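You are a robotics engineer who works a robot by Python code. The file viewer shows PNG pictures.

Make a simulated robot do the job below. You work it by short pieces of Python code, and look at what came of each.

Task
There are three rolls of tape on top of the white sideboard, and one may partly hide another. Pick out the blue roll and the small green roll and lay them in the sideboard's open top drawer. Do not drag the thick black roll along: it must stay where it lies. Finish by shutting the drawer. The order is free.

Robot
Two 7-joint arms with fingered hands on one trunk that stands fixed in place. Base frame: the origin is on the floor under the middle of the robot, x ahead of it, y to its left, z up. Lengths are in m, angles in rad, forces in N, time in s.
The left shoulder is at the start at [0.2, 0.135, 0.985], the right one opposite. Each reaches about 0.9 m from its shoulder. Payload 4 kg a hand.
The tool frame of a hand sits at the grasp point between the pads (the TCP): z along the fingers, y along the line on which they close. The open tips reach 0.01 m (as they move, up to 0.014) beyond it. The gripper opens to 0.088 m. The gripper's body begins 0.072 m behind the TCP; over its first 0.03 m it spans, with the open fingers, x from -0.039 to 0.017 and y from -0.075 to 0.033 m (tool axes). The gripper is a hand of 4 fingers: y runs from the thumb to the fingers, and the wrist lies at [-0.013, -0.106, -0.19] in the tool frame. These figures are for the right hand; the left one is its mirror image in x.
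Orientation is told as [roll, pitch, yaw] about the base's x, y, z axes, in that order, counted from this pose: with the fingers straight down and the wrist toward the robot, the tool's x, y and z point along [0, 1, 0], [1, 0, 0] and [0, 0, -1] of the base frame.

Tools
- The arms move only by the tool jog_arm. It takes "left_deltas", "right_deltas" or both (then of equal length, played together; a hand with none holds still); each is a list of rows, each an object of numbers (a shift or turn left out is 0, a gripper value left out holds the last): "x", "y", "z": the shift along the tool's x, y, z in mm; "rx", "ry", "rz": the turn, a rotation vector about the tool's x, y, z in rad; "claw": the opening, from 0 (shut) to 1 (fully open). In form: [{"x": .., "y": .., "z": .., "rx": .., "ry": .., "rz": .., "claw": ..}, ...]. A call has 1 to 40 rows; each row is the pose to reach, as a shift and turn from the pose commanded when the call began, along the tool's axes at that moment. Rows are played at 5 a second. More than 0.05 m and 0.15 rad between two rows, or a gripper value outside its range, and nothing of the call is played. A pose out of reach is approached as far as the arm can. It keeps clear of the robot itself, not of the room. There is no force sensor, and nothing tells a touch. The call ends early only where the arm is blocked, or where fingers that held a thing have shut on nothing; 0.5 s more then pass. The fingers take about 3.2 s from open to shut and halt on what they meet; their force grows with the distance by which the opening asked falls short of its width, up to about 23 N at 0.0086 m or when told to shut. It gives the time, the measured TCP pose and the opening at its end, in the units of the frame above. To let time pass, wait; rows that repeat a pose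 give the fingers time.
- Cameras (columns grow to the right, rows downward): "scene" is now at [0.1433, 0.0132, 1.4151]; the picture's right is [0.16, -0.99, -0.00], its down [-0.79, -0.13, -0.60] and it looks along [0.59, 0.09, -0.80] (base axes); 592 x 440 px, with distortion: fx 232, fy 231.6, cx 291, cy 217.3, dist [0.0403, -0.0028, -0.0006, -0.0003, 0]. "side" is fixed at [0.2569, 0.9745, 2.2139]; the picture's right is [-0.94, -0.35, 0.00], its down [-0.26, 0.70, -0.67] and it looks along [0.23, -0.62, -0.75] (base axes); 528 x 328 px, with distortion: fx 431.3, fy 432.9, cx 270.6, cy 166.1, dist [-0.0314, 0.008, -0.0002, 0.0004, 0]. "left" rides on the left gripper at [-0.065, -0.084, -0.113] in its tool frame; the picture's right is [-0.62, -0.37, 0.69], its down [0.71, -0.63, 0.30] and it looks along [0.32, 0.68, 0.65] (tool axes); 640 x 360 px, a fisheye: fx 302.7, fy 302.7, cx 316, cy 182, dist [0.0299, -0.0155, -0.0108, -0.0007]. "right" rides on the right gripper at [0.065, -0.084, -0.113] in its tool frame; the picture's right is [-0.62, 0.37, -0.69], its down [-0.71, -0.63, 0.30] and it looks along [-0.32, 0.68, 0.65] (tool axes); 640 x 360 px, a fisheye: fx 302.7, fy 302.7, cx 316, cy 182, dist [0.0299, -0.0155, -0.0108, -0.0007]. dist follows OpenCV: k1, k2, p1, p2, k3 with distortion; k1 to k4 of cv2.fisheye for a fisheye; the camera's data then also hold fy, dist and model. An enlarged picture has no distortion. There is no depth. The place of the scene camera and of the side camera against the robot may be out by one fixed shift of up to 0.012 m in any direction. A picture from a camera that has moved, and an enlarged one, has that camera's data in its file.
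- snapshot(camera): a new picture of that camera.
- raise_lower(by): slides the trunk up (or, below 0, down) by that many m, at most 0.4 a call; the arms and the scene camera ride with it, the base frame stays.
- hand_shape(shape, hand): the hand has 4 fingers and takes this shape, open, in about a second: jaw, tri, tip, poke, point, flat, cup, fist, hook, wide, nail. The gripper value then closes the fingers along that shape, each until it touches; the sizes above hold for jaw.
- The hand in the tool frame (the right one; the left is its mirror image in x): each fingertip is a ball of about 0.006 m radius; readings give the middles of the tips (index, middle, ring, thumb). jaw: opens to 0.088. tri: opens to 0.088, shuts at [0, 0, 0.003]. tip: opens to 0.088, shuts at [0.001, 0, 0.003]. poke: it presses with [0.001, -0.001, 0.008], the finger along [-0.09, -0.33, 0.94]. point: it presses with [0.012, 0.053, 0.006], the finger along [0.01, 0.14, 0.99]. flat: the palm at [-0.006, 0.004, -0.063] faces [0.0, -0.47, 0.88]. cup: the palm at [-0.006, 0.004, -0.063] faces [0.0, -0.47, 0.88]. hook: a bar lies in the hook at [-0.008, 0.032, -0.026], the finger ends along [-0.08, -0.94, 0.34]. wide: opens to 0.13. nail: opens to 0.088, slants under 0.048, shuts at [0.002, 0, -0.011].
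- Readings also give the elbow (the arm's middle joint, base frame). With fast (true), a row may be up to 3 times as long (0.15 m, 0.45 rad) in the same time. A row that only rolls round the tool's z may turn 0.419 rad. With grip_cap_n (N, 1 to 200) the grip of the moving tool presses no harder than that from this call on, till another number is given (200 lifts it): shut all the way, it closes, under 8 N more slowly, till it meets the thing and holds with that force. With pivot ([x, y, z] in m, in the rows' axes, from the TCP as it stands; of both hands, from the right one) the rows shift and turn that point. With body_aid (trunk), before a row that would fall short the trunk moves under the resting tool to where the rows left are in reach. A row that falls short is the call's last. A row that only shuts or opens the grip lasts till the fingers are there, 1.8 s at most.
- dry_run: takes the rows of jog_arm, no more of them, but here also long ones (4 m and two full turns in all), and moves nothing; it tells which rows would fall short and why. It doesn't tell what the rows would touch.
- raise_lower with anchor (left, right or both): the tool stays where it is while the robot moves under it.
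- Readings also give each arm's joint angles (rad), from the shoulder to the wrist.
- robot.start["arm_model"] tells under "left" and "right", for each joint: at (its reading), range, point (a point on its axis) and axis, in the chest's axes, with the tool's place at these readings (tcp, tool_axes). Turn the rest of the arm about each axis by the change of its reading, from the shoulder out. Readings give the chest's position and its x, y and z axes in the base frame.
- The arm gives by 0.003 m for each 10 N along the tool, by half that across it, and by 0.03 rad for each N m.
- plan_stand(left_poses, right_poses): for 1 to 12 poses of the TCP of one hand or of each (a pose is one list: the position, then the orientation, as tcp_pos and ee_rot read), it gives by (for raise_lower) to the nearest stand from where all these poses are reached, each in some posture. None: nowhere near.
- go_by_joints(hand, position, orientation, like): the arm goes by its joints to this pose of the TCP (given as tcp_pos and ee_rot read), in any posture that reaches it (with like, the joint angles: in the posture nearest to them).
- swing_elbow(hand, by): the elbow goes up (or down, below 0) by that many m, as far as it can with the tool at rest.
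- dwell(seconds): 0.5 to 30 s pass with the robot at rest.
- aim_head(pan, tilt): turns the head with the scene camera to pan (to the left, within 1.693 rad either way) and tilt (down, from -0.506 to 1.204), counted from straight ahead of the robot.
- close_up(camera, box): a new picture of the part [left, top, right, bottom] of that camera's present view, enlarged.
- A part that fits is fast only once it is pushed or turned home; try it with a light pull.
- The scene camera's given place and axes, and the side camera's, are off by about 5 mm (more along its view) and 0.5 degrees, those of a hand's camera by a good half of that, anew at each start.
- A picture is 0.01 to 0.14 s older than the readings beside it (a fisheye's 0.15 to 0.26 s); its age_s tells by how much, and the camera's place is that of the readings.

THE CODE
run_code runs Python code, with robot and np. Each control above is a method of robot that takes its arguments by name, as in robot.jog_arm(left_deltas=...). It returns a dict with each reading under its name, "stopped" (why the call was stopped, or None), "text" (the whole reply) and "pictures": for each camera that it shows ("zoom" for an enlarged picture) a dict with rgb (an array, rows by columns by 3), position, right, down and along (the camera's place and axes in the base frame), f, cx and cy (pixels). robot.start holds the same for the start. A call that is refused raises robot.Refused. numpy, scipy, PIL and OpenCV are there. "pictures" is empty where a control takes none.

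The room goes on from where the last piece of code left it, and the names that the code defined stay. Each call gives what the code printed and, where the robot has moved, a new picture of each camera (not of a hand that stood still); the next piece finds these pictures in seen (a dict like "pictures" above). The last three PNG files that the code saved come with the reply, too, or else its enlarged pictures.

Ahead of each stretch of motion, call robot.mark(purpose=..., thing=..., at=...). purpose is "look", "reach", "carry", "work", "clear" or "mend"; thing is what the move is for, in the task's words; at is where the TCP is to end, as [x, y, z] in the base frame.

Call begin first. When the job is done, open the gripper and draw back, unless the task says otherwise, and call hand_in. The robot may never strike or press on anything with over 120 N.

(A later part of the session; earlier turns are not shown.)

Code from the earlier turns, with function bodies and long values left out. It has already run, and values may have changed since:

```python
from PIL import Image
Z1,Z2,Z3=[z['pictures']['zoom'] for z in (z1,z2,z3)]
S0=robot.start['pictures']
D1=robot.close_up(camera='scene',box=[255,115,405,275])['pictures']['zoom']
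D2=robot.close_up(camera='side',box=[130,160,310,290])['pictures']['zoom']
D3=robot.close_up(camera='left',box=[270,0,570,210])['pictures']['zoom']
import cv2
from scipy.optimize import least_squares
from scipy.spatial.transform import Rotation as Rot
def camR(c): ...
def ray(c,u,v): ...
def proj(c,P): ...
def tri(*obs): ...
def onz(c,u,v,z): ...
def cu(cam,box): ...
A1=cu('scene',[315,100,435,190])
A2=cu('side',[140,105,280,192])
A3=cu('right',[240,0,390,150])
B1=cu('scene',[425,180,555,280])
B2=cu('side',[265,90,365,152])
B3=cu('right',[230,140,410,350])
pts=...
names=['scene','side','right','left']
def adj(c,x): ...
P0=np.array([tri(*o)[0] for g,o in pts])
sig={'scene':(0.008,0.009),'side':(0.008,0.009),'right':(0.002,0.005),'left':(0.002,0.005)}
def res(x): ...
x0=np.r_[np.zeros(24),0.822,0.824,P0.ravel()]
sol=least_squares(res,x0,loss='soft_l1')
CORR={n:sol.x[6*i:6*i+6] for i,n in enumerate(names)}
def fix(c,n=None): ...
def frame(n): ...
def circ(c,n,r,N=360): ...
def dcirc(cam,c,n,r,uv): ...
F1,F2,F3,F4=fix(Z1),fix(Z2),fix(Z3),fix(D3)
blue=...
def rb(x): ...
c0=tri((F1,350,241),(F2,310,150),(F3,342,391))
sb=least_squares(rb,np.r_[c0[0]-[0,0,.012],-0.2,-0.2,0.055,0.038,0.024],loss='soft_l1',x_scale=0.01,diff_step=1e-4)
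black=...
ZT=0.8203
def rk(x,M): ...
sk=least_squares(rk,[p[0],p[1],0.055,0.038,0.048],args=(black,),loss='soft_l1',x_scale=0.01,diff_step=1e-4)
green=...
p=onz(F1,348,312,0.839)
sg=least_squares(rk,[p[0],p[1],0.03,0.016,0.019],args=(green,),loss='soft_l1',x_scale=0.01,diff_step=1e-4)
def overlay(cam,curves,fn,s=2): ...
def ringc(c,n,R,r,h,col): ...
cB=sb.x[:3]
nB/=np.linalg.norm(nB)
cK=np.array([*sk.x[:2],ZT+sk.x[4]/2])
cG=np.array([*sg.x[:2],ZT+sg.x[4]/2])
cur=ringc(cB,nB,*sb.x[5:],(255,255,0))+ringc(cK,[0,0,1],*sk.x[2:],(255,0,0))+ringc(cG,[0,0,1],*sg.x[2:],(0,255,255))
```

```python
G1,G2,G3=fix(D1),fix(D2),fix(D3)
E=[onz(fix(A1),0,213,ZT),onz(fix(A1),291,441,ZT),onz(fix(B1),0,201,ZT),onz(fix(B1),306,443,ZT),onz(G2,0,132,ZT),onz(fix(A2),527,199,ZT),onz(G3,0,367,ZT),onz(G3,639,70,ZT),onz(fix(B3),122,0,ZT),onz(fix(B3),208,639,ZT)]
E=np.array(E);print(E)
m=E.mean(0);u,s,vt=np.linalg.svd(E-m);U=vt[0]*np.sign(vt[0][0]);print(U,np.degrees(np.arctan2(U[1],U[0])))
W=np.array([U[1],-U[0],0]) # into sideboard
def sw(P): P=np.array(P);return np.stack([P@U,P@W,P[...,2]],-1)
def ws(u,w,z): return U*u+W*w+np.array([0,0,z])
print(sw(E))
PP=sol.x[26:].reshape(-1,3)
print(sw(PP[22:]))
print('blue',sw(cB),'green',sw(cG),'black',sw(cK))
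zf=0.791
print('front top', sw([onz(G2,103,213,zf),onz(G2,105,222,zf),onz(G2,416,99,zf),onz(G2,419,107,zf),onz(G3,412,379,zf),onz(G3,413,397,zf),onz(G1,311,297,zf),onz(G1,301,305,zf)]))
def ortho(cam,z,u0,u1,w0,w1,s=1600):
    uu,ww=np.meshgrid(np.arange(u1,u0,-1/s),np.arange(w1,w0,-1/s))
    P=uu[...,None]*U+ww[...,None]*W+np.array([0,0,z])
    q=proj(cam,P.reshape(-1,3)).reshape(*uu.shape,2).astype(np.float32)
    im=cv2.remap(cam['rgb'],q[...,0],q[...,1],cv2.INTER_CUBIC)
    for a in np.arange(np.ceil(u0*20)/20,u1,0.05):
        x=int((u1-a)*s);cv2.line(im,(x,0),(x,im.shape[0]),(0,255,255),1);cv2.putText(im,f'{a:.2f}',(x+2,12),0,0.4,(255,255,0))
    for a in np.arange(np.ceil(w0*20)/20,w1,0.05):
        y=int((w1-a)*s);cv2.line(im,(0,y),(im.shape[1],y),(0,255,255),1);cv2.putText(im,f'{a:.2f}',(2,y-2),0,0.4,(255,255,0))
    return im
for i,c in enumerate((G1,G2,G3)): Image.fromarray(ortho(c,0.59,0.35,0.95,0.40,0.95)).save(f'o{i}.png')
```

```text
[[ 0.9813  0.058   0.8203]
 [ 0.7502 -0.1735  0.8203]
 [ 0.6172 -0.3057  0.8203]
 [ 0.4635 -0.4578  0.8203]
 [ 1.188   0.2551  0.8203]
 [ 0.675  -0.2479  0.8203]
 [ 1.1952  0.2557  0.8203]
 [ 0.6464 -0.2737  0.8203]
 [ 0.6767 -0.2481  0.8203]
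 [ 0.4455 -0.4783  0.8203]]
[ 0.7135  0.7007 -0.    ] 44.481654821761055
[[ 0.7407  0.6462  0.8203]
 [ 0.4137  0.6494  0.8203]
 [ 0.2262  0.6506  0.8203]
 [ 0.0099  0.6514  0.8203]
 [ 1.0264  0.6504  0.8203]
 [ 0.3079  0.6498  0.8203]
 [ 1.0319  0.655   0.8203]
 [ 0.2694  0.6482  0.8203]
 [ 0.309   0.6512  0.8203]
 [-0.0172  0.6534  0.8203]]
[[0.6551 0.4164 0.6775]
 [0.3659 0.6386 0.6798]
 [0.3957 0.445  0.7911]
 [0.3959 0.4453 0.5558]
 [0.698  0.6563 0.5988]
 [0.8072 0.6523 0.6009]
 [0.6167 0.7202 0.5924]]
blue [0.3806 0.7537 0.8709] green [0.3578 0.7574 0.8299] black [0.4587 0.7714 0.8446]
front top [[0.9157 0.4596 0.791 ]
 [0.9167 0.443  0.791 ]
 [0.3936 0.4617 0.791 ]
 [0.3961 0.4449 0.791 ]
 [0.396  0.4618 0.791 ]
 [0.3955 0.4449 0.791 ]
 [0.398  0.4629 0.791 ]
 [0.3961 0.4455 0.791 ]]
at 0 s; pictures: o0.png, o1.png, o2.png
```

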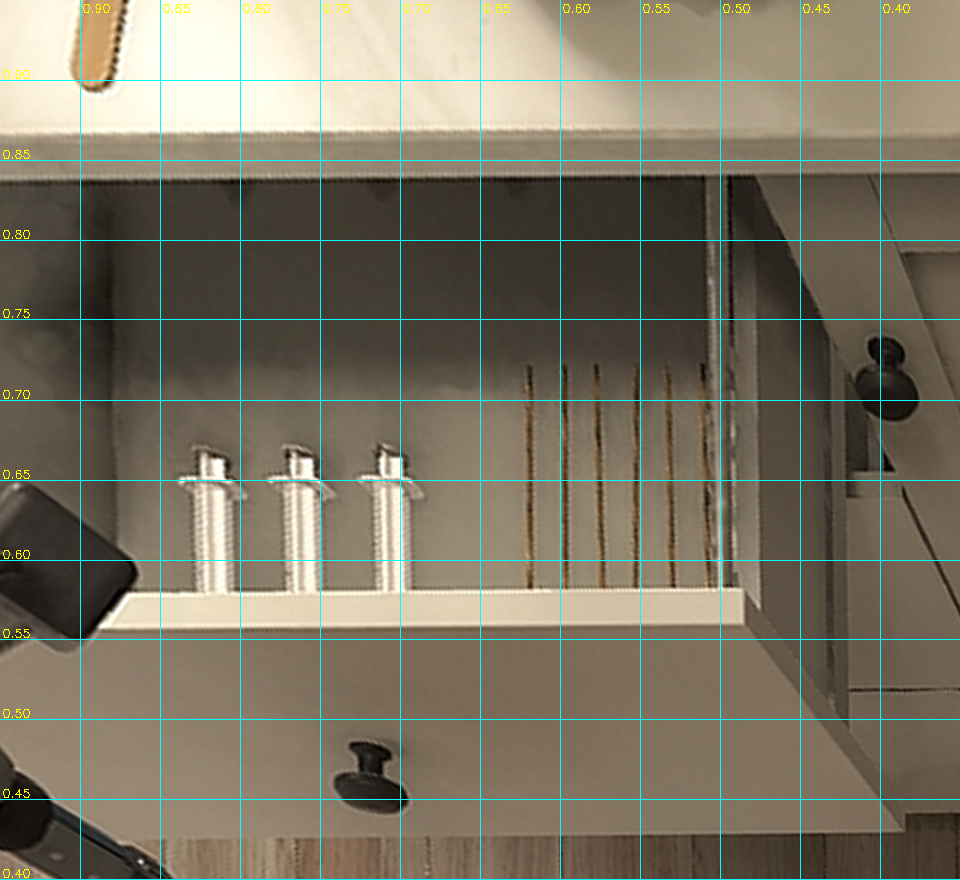

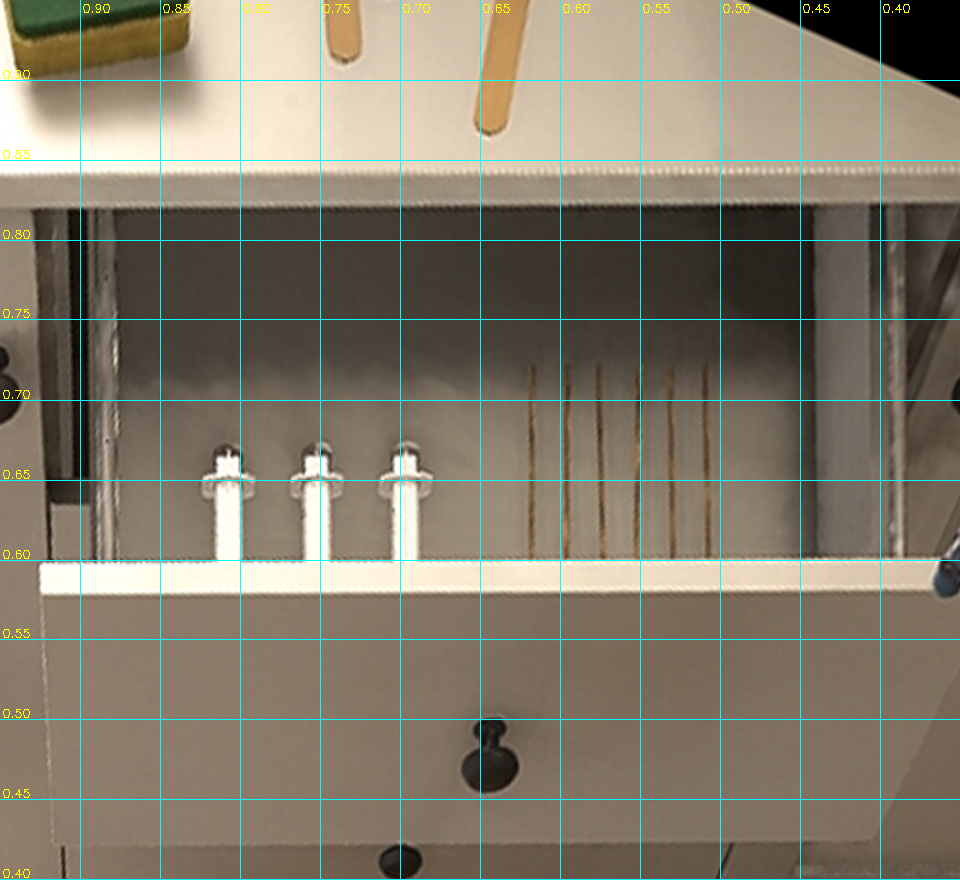

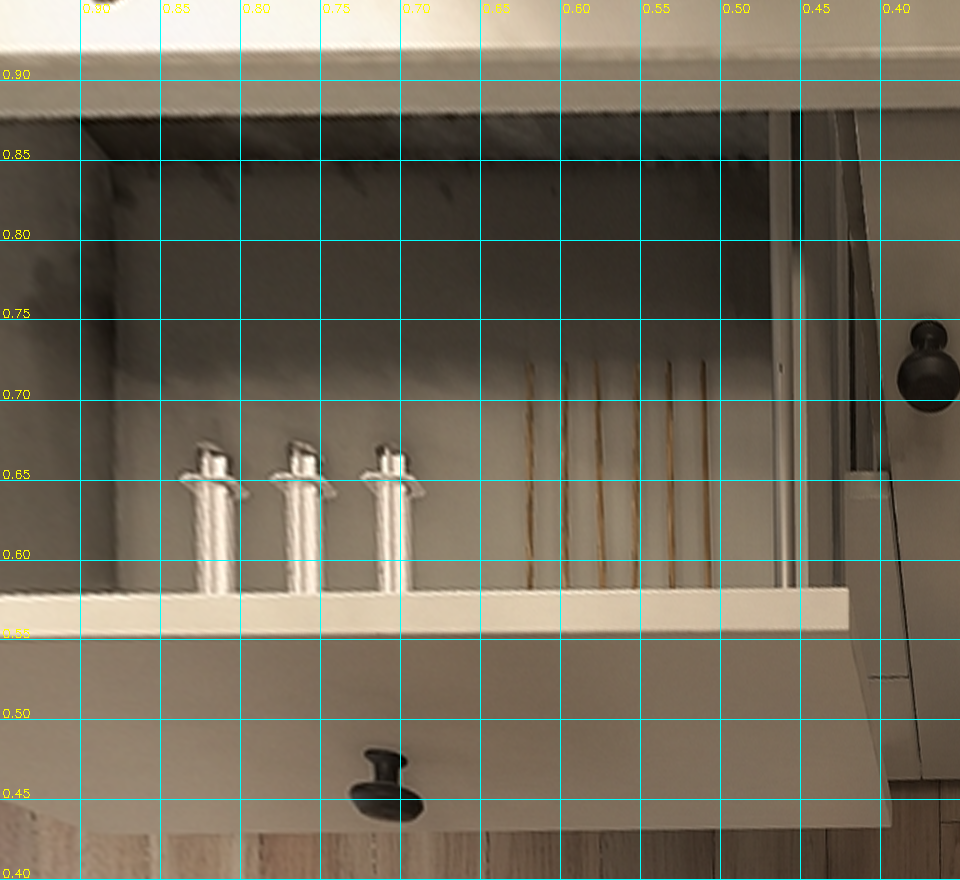

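```python
AM=robot.start['arm_model']
R0=np.array([[0,1,0],[1,0,0],[0,0,-1.]]).T
def rpy2R(r): return Rot.from_euler('xyz',r).as_matrix()@R0
def R2rpy(R): return Rot.from_matrix(R@R0.T).as_euler('xyz')
def fk(side,q,chest):
    m=AM[side];Rm=np.eye(3);t=np.zeros(3);Ps=[];As=[]
    for i in range(7):
        p=Rm@np.array(m['point'][i])+t;a=Rm@np.array(m['axis'][i]);a/=np.linalg.norm(a)
        Ps.append(p+chest);As.append(a)
        Q=Rot.from_rotvec(a*(q[i]-m['at'][i])).as_matrix();Rm=Q@Rm;t=Q@(t-p)+p
    return Rm@np.array(m['tcp'])+t+chest,Rm@np.array(m['tool_axes']).T,np.array(Ps),np.array(As)
st=robot.start
ch=np.array(st['chest position'])
pR,RR,Ps,As=fk('right',st['right_joint angles'],ch);print(pR,Ps,(Ps-pR)@RR,As@RR)
pL,RL,PsL,AsL=fk('left',st['left_joint angles'],ch)
H1=fix(cu('side',[315,65,425,135]),'side');H2=fix(cu('side',[268,150,368,212]),'side');H3=fix(cu('scene',[160,80,310,205]),'scene')
def line(a,b,n=30): return np.linspace(a,b,n)
def wr(Ps,As):
    return [(line(Ps[5]-As[5]*0.06,Ps[5]+As[5]*0.06,13),(255,0,0)),(circ(Ps[5]+As[5]*0.05,As[5]+[1e-3,0,0],0.045,40),(0,255,0)),(circ(Ps[5]-As[5]*0.05,As[5]+[1e-3,0,0],0.045,40),(0,255,255)),(circ(Ps[6],As[6],0.04,40),(255,255,0)),(line(Ps[5],Ps[4]),(255,0,255))]
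overlay(H1,wr(Ps,As),'o0.png');overlay(H2,wr(PsL,AsL),'o1.png');overlay(H3,wr(PsL,AsL),'o2.png')
```

```text
[ 0.4365 -0.2747  1.0649] [[ 0.1994 -0.1354  0.8345]
 [ 0.1993 -0.1354  0.9845]
 [ 0.1625 -0.1099  1.0829]
 [ 0.1004 -0.0745  1.3277]
 [ 0.179  -0.1497  1.328 ]
 [ 0.3305 -0.2872  1.2547]
 [ 0.3726 -0.2873  1.1988]] [[ 0.1396 -0.2373  0.23  ]
 [ 0.1395 -0.2373  0.08  ]
 [ 0.1649 -0.2739 -0.0185]
 [ 0.2001 -0.3357 -0.2634]
 [ 0.1249 -0.2572 -0.2635]
 [-0.0126 -0.1058 -0.1899]
 [-0.0126 -0.0638 -0.134 ]] [[ 0.0007 -0.0004  1.    ]
 [ 0.8212  0.5706 -0.0004]
 [ 0.2352 -0.339  -0.9109]
 [ 0.7207  0.6896 -0.0706]
 [-0.633   0.6962  0.3386]
 [ 0.4862  0.6979 -0.5259]
 [-0.0001  0.6019  0.7986]]
at 0 s; pictures: o0.png, o1.png, o2.png
```

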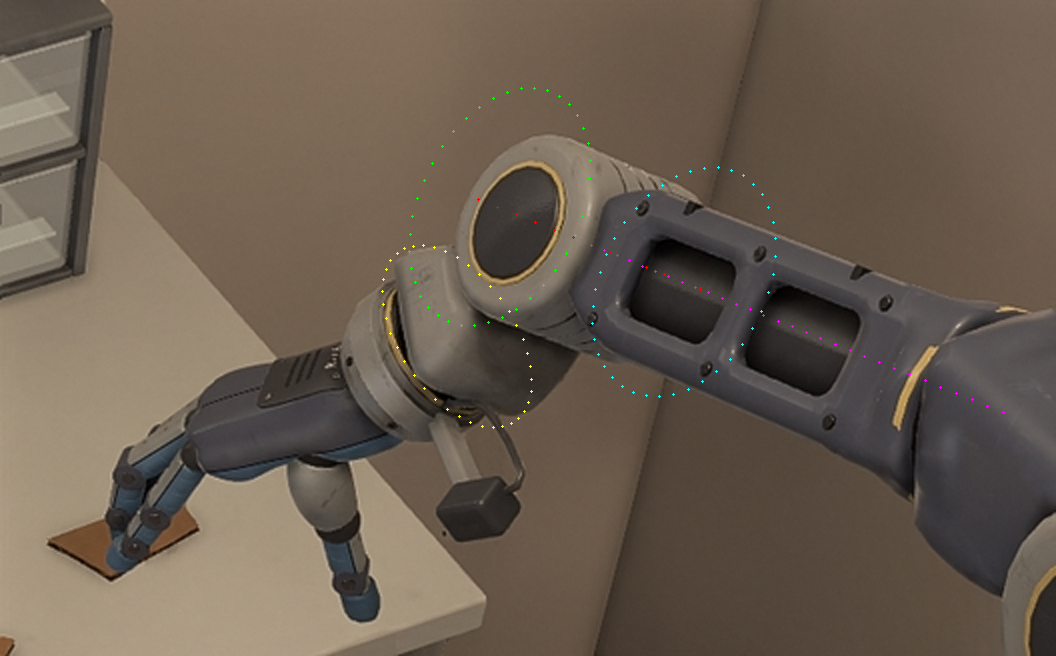

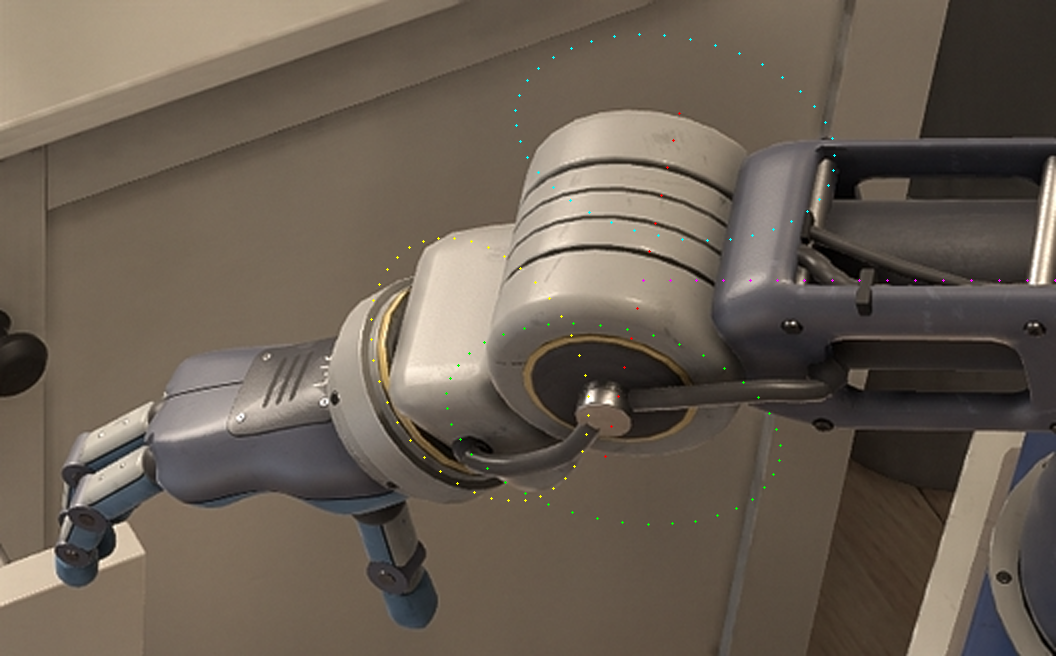

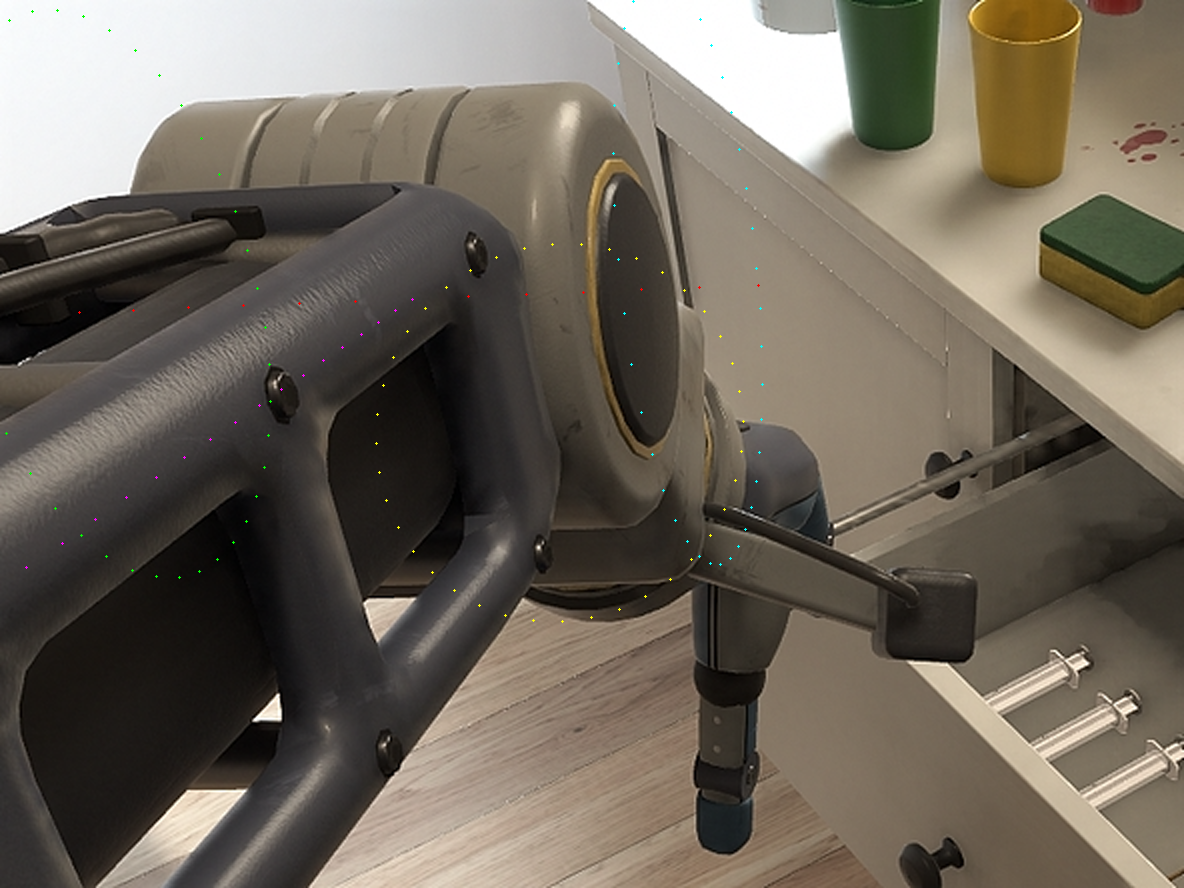

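```python
from scipy.spatial.transform import Slerp
from scipy.interpolate import PchipInterpolator
BOX={'top':([-0.25,0.65,0.795],[1.6,1.12,ZT]),'front':([0.396,0.445,0.556],[0.916,0.462,0.791]),'sideR':([0.422,0.462,0.575],[0.44,0.86,0.745]),'sideL':([0.873,0.462,0.575],[0.89,0.86,0.745]),'carc':([-0.23,0.664,0],[0.395,1.1,0.8]),'rail':([0.39,0.664,0.78],[0.92,0.72,0.8])}
def dbox(P,b):
    lo,hi=map(np.array,b);q=np.maximum(lo-P,P-hi);return np.linalg.norm(np.maximum(q,0),axis=-1)+np.minimum(q.max(-1),0)
def handsph(op):
    a=np.array([0,0.602,0.798]);w=np.array([-0.0126,-0.106,-0.19]);y=op/2+0.006
    L=[('wrist',w,0.048),('l6',w+a*0.04,0.044),('l7',w+a*0.075,0.038),('palm',[-0.01,-0.03,-0.09],0.03),('palm',[-0.01,-0.005,-0.08],0.03),('palm',[-0.01,0.012,-0.068],0.03),('cam',[0.069,-0.092,-0.121],0.021),('thumb',[0,-0.035,-0.055],0.016),('thumb',[0,-(0.035+y)/2-0.005,-0.025],0.011),('thumbtip',[0,-y,0.005],0.007)]
    for x in (0.008,-0.009,-0.026): L+=[('fing',[x,0.03,-0.055],0.011),('fing',[x,0.02+y*0.55,-0.03],0.011),('ftip',[x,y,0.005],0.007)]
    return L
def clear(p,R,op,extra=[],boxes=None):
    L=handsph(op)+extra;P=sw(np.array([p+R@np.array(c) for n,c,r in L]));r=np.array([l[2] for l in L]);best=[]
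    for k,b in (boxes or BOX).items():
        d=dbox(P,b)-r;i=d.argmin();best.append((round(float(d[i]),4),k,L[i][0]))
    return sorted(best)
def Ryaw(phi): return rpy2R([0,0,np.arctan2(U[1],U[0])-np.radians(phi)])
blueS=[('blue',[0.043*np.cos(t),-0.0468+0.043*np.sin(t),0.006],0.016) for t in np.linspace(0,2*np.pi,16,endpoint=False)]
for phi in (0,15,25,35,45,60):
    R=Ryaw(phi)
    for w in (0.56,0.58,0.60,0.62):
        p=ws(0.565,w,0.61)+R[:,1]*0.0468
        print(phi,w,clear(p,R,0.04,blueS)[:3])
CMD={'right':(np.array(st['right_tcp_pos']),rpy2R(st['right_ee_rot'])),'left':(np.array(st['left_tcp_pos']),rpy2R(st['left_ee_rot']))}
def torows(side,poses):
    p0,Rc=CMD[side];rows=[]
    for p,R,c in poses:
        d=Rc.T@(p-p0)*1000;rv=Rot.from_matrix(Rc.T@R).as_rotvec()
        r=dict(x=d[0],y=d[1],z=d[2],rx=rv[0],ry=rv[1],rz=rv[2])
        if c is not None:r['claw']=float(np.clip(c,0,1))
        rows.append({k:round(float(v),4) for k,v in r.items()})
    return rows
def bluepose(phi,c=None,n=None):
    c=cB if c is None else c;n=nB if n is None else n
    y=Ryaw(phi)[:,1];Q=Rot.from_rotvec(np.cross([0,0,1],n)/np.linalg.norm(np.cross([0,0,1],n))*np.arccos(n[2])).as_matrix()
    R=Q@Ryaw(phi);return c+R[:,1]*0.0468+n*0.006,R
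pg,Rg=bluepose(45);print(pg,R2rpy(Rg))
Rp=Ryaw(35);pp=ws(0.565,0.6,0.61)+Rp[:,1]*0.0468
d=robot.dry_run(right_deltas=torows('right',[(pg+nB*0.08,Rg,0.5),(pg,Rg,0.5),(pg+[0,0,.07],Rg,0),(ws(0.6,0.58,0.93),Rp,0),(pp,Rp,0)]));print(d)
```

```text
0 0.56 [(0.008, 'front', 'cam'), (0.0294, 'top', 'wrist'), (0.0378, 'sideR', 'wrist')]
0 0.58 [(0.0094, 'top', 'wrist'), (0.0234, 'rail', 'wrist'), (0.028, 'front', 'cam')]
0 0.6 [(-0.0106, 'top', 'wrist'), (0.0034, 'rail', 'wrist'), (0.0378, 'sideR', 'wrist')]
0 0.62 [(-0.0306, 'top', 'wrist'), (-0.0166, 'rail', 'wrist'), (0.0378, 'sideR', 'wrist')]
15 0.56 [(-0.0013, 'front', 'cam'), (0.0368, 'sideR', 'wrist'), (0.0452, 'top', 'wrist')]
15 0.58 [(0.0187, 'front', 'cam'), (0.0252, 'top', 'wrist'), (0.0368, 'sideR', 'wrist')]
15 0.6 [(0.0052, 'top', 'wrist'), (0.0181, 'rail', 'l6'), (0.0368, 'sideR', 'wrist')]
15 0.62 [(-0.0148, 'top', 'wrist'), (-0.0014, 'rail', 'l6'), (0.0368, 'sideR', 'wrist')]
25 0.56 [(-0.0046, 'front', 'cam'), (0.0379, 'sideR', 'wrist'), (0.0532, 'top', 'l6')]
25 0.58 [(0.0154, 'front', 'cam'), (0.0342, 'top', 'l6'), (0.0379, 'sideR', 'wrist')]
25 0.6 [(0.0156, 'top', 'wrist'), (0.0245, 'rail', 'l6'), (0.0354, 'front', 'cam')]
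25 0.62 [(-0.0044, 'top', 'wrist'), (0.0049, 'rail', 'l6'), (0.0379, 'sideR', 'wrist')]
35 0.56 [(-0.0054, 'front', 'cam'), (0.0405, 'sideR', 'wrist'), (0.0594, 'top', 'l6')]
35 0.58 [(0.0146, 'front', 'cam'), (0.0402, 'top', 'l6'), (0.0405, 'sideR', 'wrist')]
35 0.6 [(0.0216, 'top', 'l6'), (0.0308, 'rail', 'l6'), (0.0346, 'front', 'cam')]
35 0.62 [(0.0041, 'top', 'l6'), (0.0111, 'rail', 'l6'), (0.0405, 'sideR', 'wrist')]
45 0.56 [(-0.0038, 'front', 'cam'), (0.0444, 'sideR', 'wrist'), (0.0653, 'top', 'l6')]
45 0.58 [(0.0162, 'front', 'cam'), (0.0444, 'sideR', 'wrist'), (0.046, 'top', 'l6')]
45 0.6 [(0.0272, 'top', 'l6'), (0.0362, 'front', 'cam'), (0.0368, 'rail', 'l6')]
45 0.62 [(0.0092, 'top', 'l6'), (0.0171, 'rail', 'l6'), (0.0444, 'sideR', 'wrist')]
60 0.56 [(0.0034, 'front', 'cam'), (0.0528, 'sideR', 'wrist'), (0.0724, 'top', 'l7')]
60 0.58 [(0.0234, 'front', 'cam'), (0.0528, 'sideR', 'wrist'), (0.0539, 'top', 'l6')]
60 0.6 [(0.0349, 'top', 'l6'), (0.0424, 'rail', 'l7'), (0.0434, 'front', 'cam')]
60 0.62 [(0.0164, 'top', 'l6'), (0.0251, 'rail', 'l6'), (0.0528, 'sideR', 'wrist')]
[ 0.8424 -0.2743  0.8906] [ 0.2217 -0.3062 -0.0434]
{'stopped': None, 'text': 'every row is in reach\nright fingertips at the last pose, as now bent (base frame): [[0.915, -0.012, 0.61], [0.919, -0.025, 0.609], [0.921, -0.039, 0.612], [0.819, -0.033, 0.611]]', 'every row is in reach': '', 'right fingertips at the last pose, as now bent (base frame)': [[0.915, -0.012, 0.61], [0.919, -0.025, 0.609], [0.921, -0.039, 0.612], [0.819, -0.033, 0.611]], 'pictures': {}}
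at 0 s; pictures: scene, side
```

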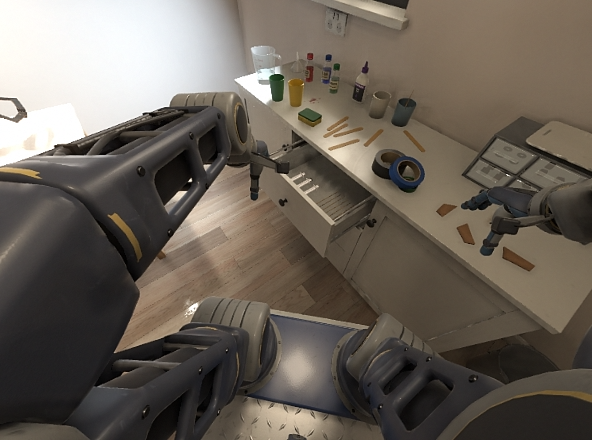

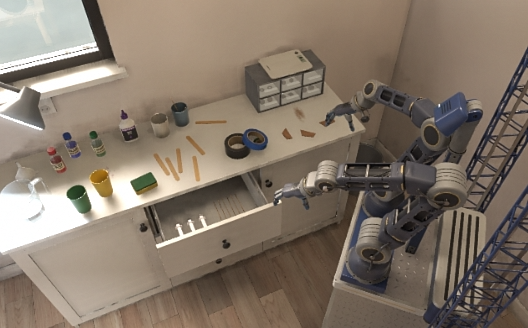

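```python
LAST={}
def path(side,wps,vmax=0.035,wmax=0.10,c0=None,nmin=3):
    """smooth eased path through waypoints (p,R,claw)"""
    P=[CMD[side][0]]+[w[0] for w in wps];Rs=[CMD[side][1]]+[w[1] for w in wps]
    C=[CLAW[side]]
    for w in wps: C.append(C[-1] if w[2] is None else w[2])
    seg=[max(np.linalg.norm(P[i+1]-P[i])/(wps[i][3] if len(wps[i])>3 else vmax),np.linalg.norm(Rot.from_matrix(Rs[i].T@Rs[i+1]).as_rotvec())/wmax,1e-3) for i in range(len(wps))]
    T=np.r_[0,np.cumsum(seg)];f=PchipInterpolator(T,sw(np.array(P)));sl=Slerp(T,Rot.from_matrix(np.array(Rs)))
    n=max(nmin,int(np.ceil(T[-1]+2)));v=np.minimum(1,np.minimum(np.arange(n)+0.7,n-np.arange(n)-0.3)/2.7);s=np.cumsum(v)/v.sum()*T[-1];s=np.minimum(s,T[-1])
    return [(ws(*f(t)),sl(t).as_matrix(),float(np.interp(t,T,C))) for t in s]
CLAW={'right':1.0,'left':1.0}
def play(side,poses,**kw):
    r=robot.jog_arm(**{side+'_deltas':torows(side,poses)},**kw)
    CMD[side]=(poses[-1][0].copy(),poses[-1][1].copy())
    if poses[-1][2] is not None: CLAW[side]=poses[-1][2]
    LAST['r']=r
    pm=np.array(r[side+'_tcp_pos']);Rm=rpy2R(r[side+'_ee_rot'])
    print('stopped',r['stopped'],'clock',r['clock'],'tcp',pm,'uwz',sw(pm),'err',pm-CMD[side][0],'rot err',Rot.from_matrix(Rm@CMD[side][1].T).as_rotvec())
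    print('open',r[side+'_opening'],'tips',r[side+'_fingertips'],'q',r[side+'_joint angles'],'elbow',r[side+'_elbow'],'chest',r['chest position'])
    if r['stopped']: print(r['text'])
    return r
pg,Rg=bluepose(50)
pre=pg+nB*0.05
for op in (0.04,0.0175):
    for y in (-op/2-0.006,op/2+0.006):
        t=pg+Rg@np.array([0,y,0.008]);rad=np.linalg.norm(t[:2]-cK[:2]);print(op,t,np.hypot(max(0,rad-0.057,0.038-rad),max(0,t[2]-0.869))-0.006)
robot.mark(purpose='reach',thing='blue roll',at=list(map(float,pg)))
r=robot.hand_shape(shape='tri',hand='right');print(r['text'])
ps=path('right',[(pre+nB*0.04+np.array([-0.04,0,0]),Rg,0.5),(pre,Rg,0.46,0.025)])
print(len(ps))
r=play('right',ps)
```

```text
0.04 [ 0.8201 -0.2733  0.8749] 0.004100642329154925
0.04 [ 0.8695 -0.2799  0.8896] 0.014614229234102499
0.0175 [ 0.8308 -0.2748  0.8781] 0.0033123753093283904
0.0175 [ 0.8588 -0.2785  0.8864] 0.01144100918705882
clock: 0.9
left_tcp_pos: [0.4921, 0.1469, 1.0707]
left_ee_rot: [0.001, 0.003, 0.001]
left_opening: 0.0875
left_shape: jaw
left_fingertips: [[-0.0053, 0.0492, 0.0015], [0.0085, 0.05, 0.0027], [0.0233, 0.0502, 0.0003], [0.0, -0.0505, 0.0017]]
left_joint angles: [0.03, -0.469, -0.065, 2.346, 0.049, 0.623, -0.127]
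left_elbow: [0.0691, 0.1351, 1.3216]
right_tcp_pos: [0.4384, -0.2742, 1.064]
right_ee_rot: [0.0, 0.001, -0.001]
right_opening: 0.0862
right_shape: tri
right_fingertips: [[0.0074, 0.0484, 0.0019], [-0.0067, 0.0507, 0.0031], [-0.0205, -0.0056, -0.0426], [0.0001, -0.0505, 0.0006]]
right_joint angles: [0.607, -0.426, -0.171, 2.337, 0.517, 0.812, -1.061]
right_elbow: [0.1001, -0.0737, 1.3279]
trunk travel left (down, up): [-0.44, 0.33]
chest position: [0.2001, -0.0004, 0.9841]
chest axes: [[1.0, 0.0, -0.0008], [0.0, 1.0, 0.0], [0.0008, 0.0, 1.0]]
head pan, tilt: [0.159, 0.929]
15
stopped None clock 4.9 tcp [ 0.8255 -0.2887  0.9375] uwz [0.3867 0.7844 0.9375] err [-0.0017 -0.0001  0.0013] rot err [0.0006 0.0019 0.0023]
open 0.0402 tips [[0.0067, 0.0255, 0.0046], [-0.0069, 0.0271, 0.0026], [-0.0205, -0.0059, -0.046], [-0.0001, -0.0266, 0.0024]] q [0.398, 0.604, 0.009, 1.667, 1.632, 0.401, -1.655] elbow [0.4207, -0.2247, 1.2596] chest [0.2005, -0.0005, 0.984]
at 5 s; pictures: scene, right, side
```

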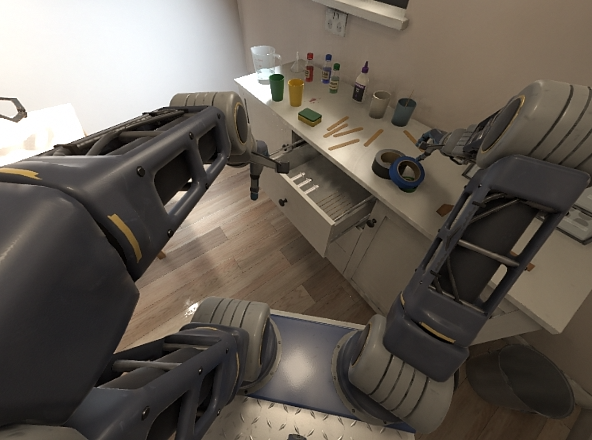

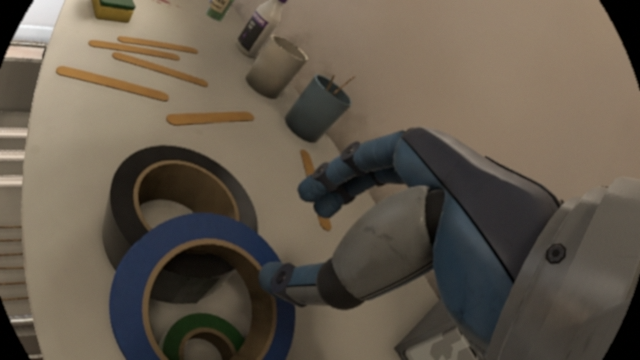

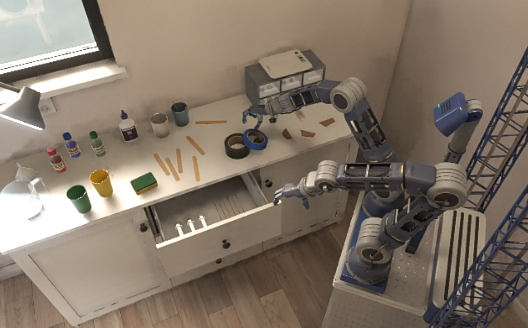

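```python
def fixh(c,side='right'):
    # carry the start correction along in the camera's own frame
    Q=camR(c)@np.linalg.inv(camR(S0[side]));x=CORR[side]
    return adj(c,np.r_[Q@x[:3],Q@x[3:]])
def snap(cam):
    c=robot.snapshot(camera=cam)['pictures'][cam]
    return fixh(c,cam) if cam in('left','right') else fix(c,cam)
def cuf(cam,box):
    c=cu(cam,box);return fixh(c,cam) if cam in('left','right') else fix(c,cam)
def tips(r,side='right'):
    return np.array(r[side+'_tcp_pos'])+np.array(r[side+'_fingertips'])@rpy2R(r[side+'_ee_rot']).T
T=tips(r)[[0,1,3]]
tl=[(line(t,t-nB*0.05,11),(255,0,255)) for t in T]
c=snap('right');overlay(c,cur+tl,'o0.png')
overlay(cuf('scene',[360,120,460,200]),cur+tl,'o1.png')
overlay(cuf('side',[205,100,300,165]),cur+tl,'o2.png')
```

```text
at 5 s; pictures: o0.png, o1.png, o2.png
```

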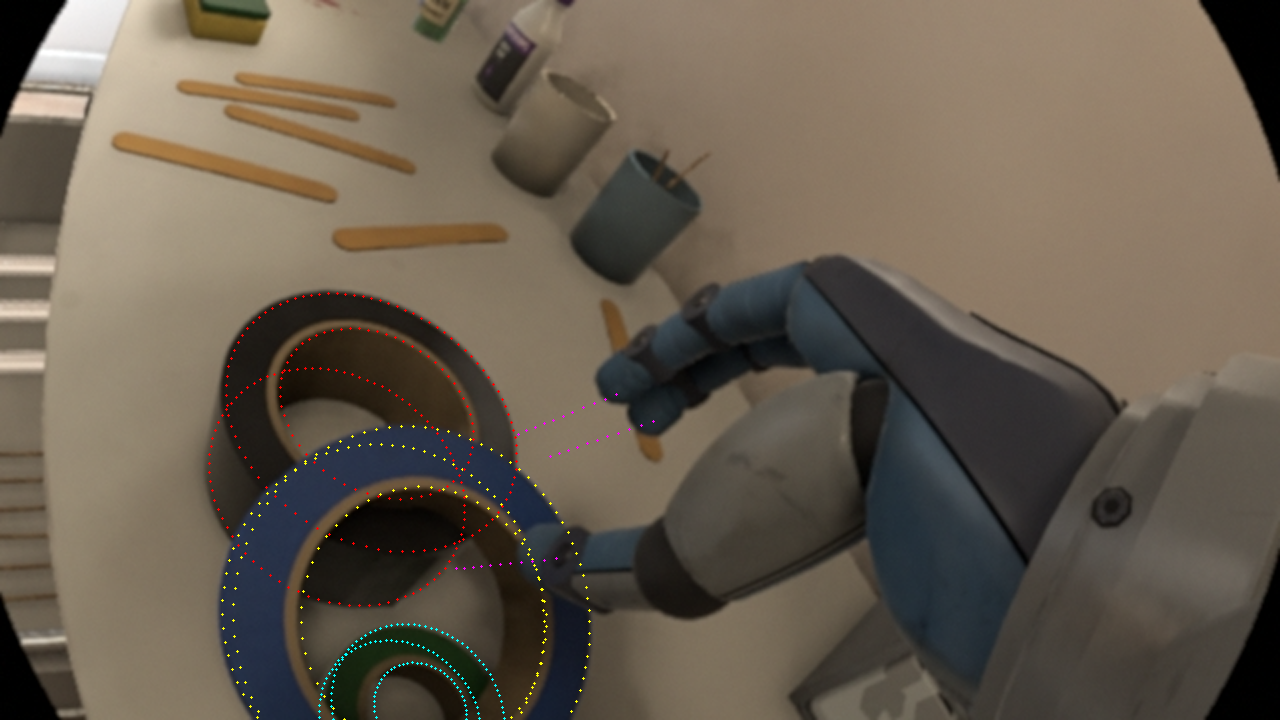

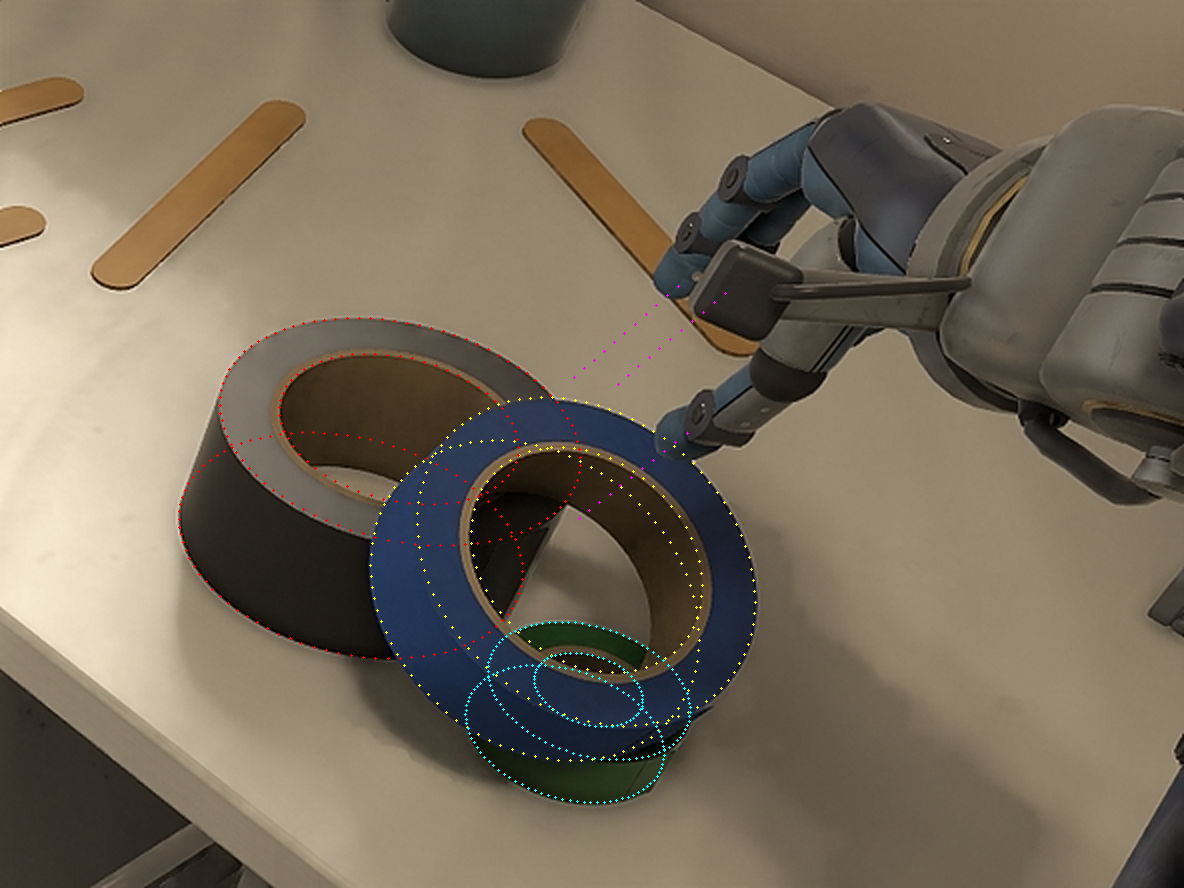

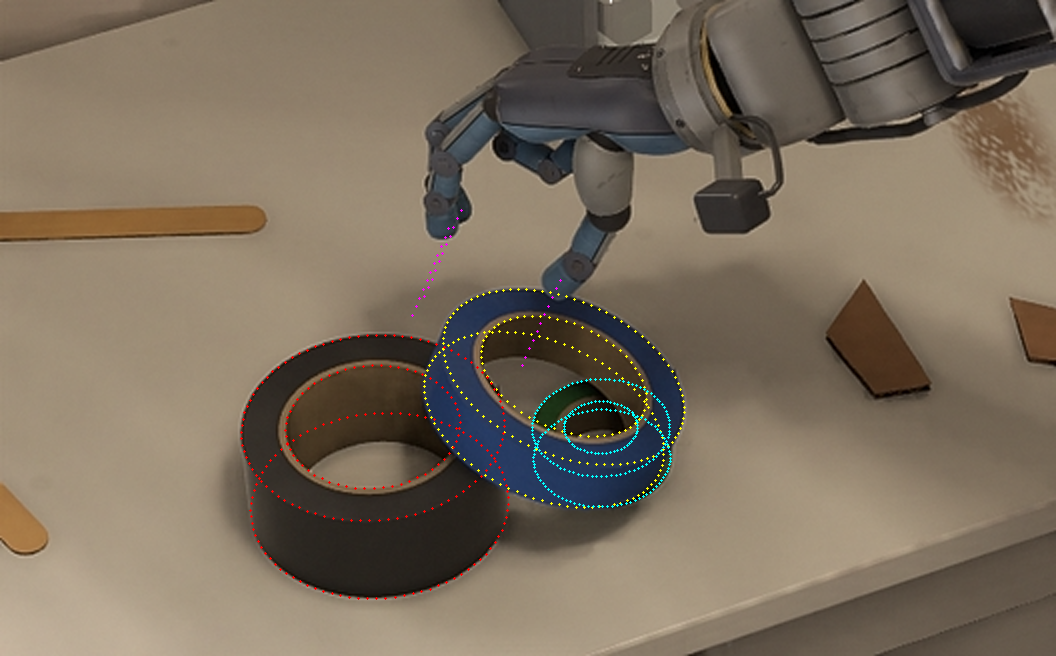

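```python
pg2=pg-nB*0.001
ps=path('right',[(pg2,Rg,0.42,0.018)])
ps+=[(pg2,Rg,0.0)]
r=play('right',ps)
T=tips(r)[[0,1,3]];tl=[(T,(255,0,255))]
overlay(snap('right'),cur+tl,'o0.png')
overlay(cuf('scene',[360,120,460,200]),cur+tl,'o1.png',s=1.5)
overlay(cuf('side',[205,100,300,165]),cur+tl,'o2.png',s=1.5)
```

```text
stopped None clock 7.9 tcp [ 0.8401 -0.2771  0.8908] uwz [0.4052 0.7863 0.8908] err [-0.0026  0.001   0.002 ] rot err [0.0006 0.0019 0.0023]
open 0.0096 tips [[0.0065, 0.0075, 0.0035], [-0.0086, 0.0103, 0.0026], [-0.021, -0.0054, -0.0501], [-0.001, -0.014, 0.0016]] q [0.393, 0.703, 0.045, 1.655, 1.861, 0.377, -1.895] elbow [0.4411, -0.2338, 1.2343] chest [0.2006, -0.0006, 0.9839]
at 8 s; pictures: scene, right, side, o0.png, o1.png, o2.png
```

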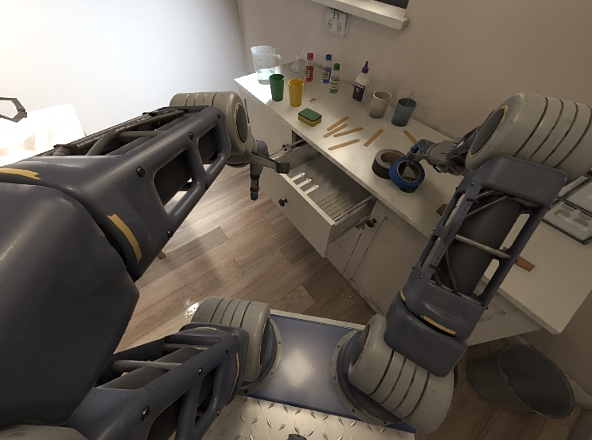

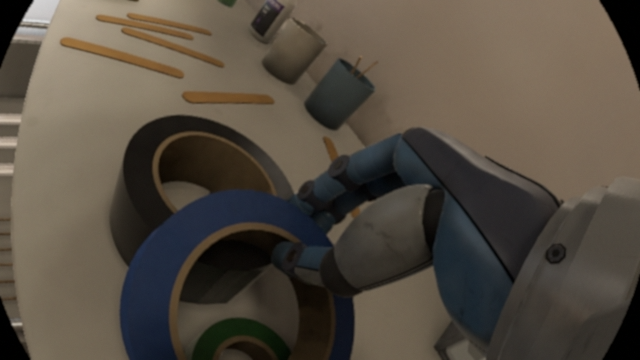

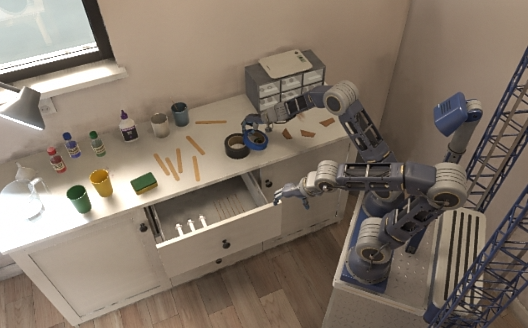

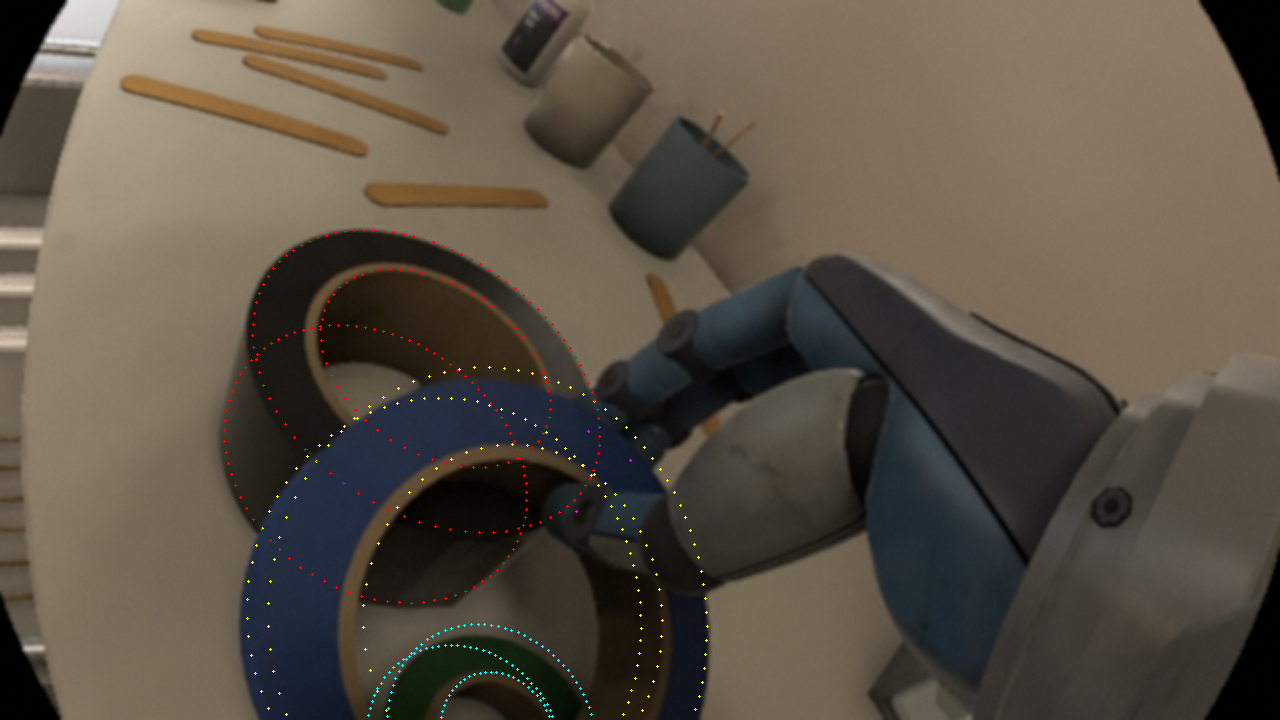

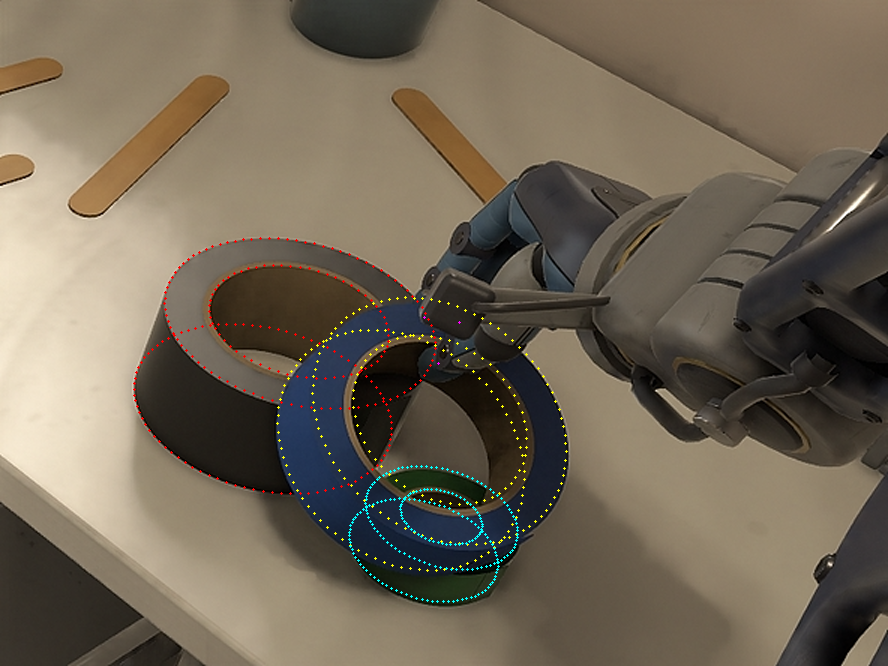

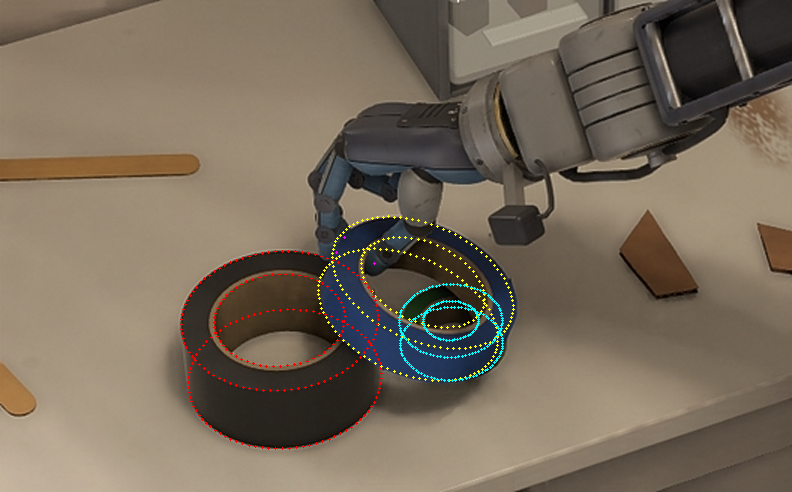

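```python
Rl=Ryaw(52)
robot.mark(purpose='carry',thing='blue roll',at=list(map(float,ws(0.565,0.595,0.612)+Rl[:,1]*0.0468)))
sl=Slerp([0,1],Rot.from_matrix([Rg,Rl]))
p1=pg2+np.array([-0.004,-0.002,0.02]);p2=pg2+np.array([-0.012,0.008,0.06])
ps=path('right',[(p1,sl(0.1).as_matrix(),0,0.012),(p2,sl(0.6).as_matrix(),0,0.02)])
r=play('right',ps)
def inhand(r):
    return np.array(r['right_tcp_pos']),rpy2R(r['right_ee_rot'])
pm,Rm=inhand(r)
cBt=np.array([0,-0.0475,0.0075]);nBt=np.array([0,0,-1.])
def bluecur(r):
    pm,Rm=inhand(r);return ringc(pm+Rm@cBt,Rm@nBt,*sb.x[5:],(255,255,0))
cc=bluecur(r)+cur[3:]
K1,K2,K3=snap('right'),cuf('scene',[360,115,470,205]),cuf('side',[205,95,305,165])
overlay(K1,cc,'o0.png');overlay(K2,cc,'o1.png');overlay(K3,cc,'o2.png')
```

```text
stopped None clock 9.7 tcp [ 0.8295 -0.2706  0.949 ] uwz [0.4022 0.7743 0.949 ] err [-0.0012 -0.0005  0.0002] rot err [-0.     -0.0007 -0.001 ]
open 0.0083 tips [[0.0077, 0.0082, 0.0045], [-0.0079, 0.0095, 0.0025], [-0.0206, -0.0035, -0.0551], [0.0004, -0.0137, 0.0022]] q [0.096, 0.6, -0.293, 1.55, 0.99, 0.417, -0.93] elbow [0.4286, -0.1695, 1.2618] chest [0.2006, -0.0005, 0.9839]
at 10 s; pictures: scene, right, side, o0.png, o1.png, o2.png
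```

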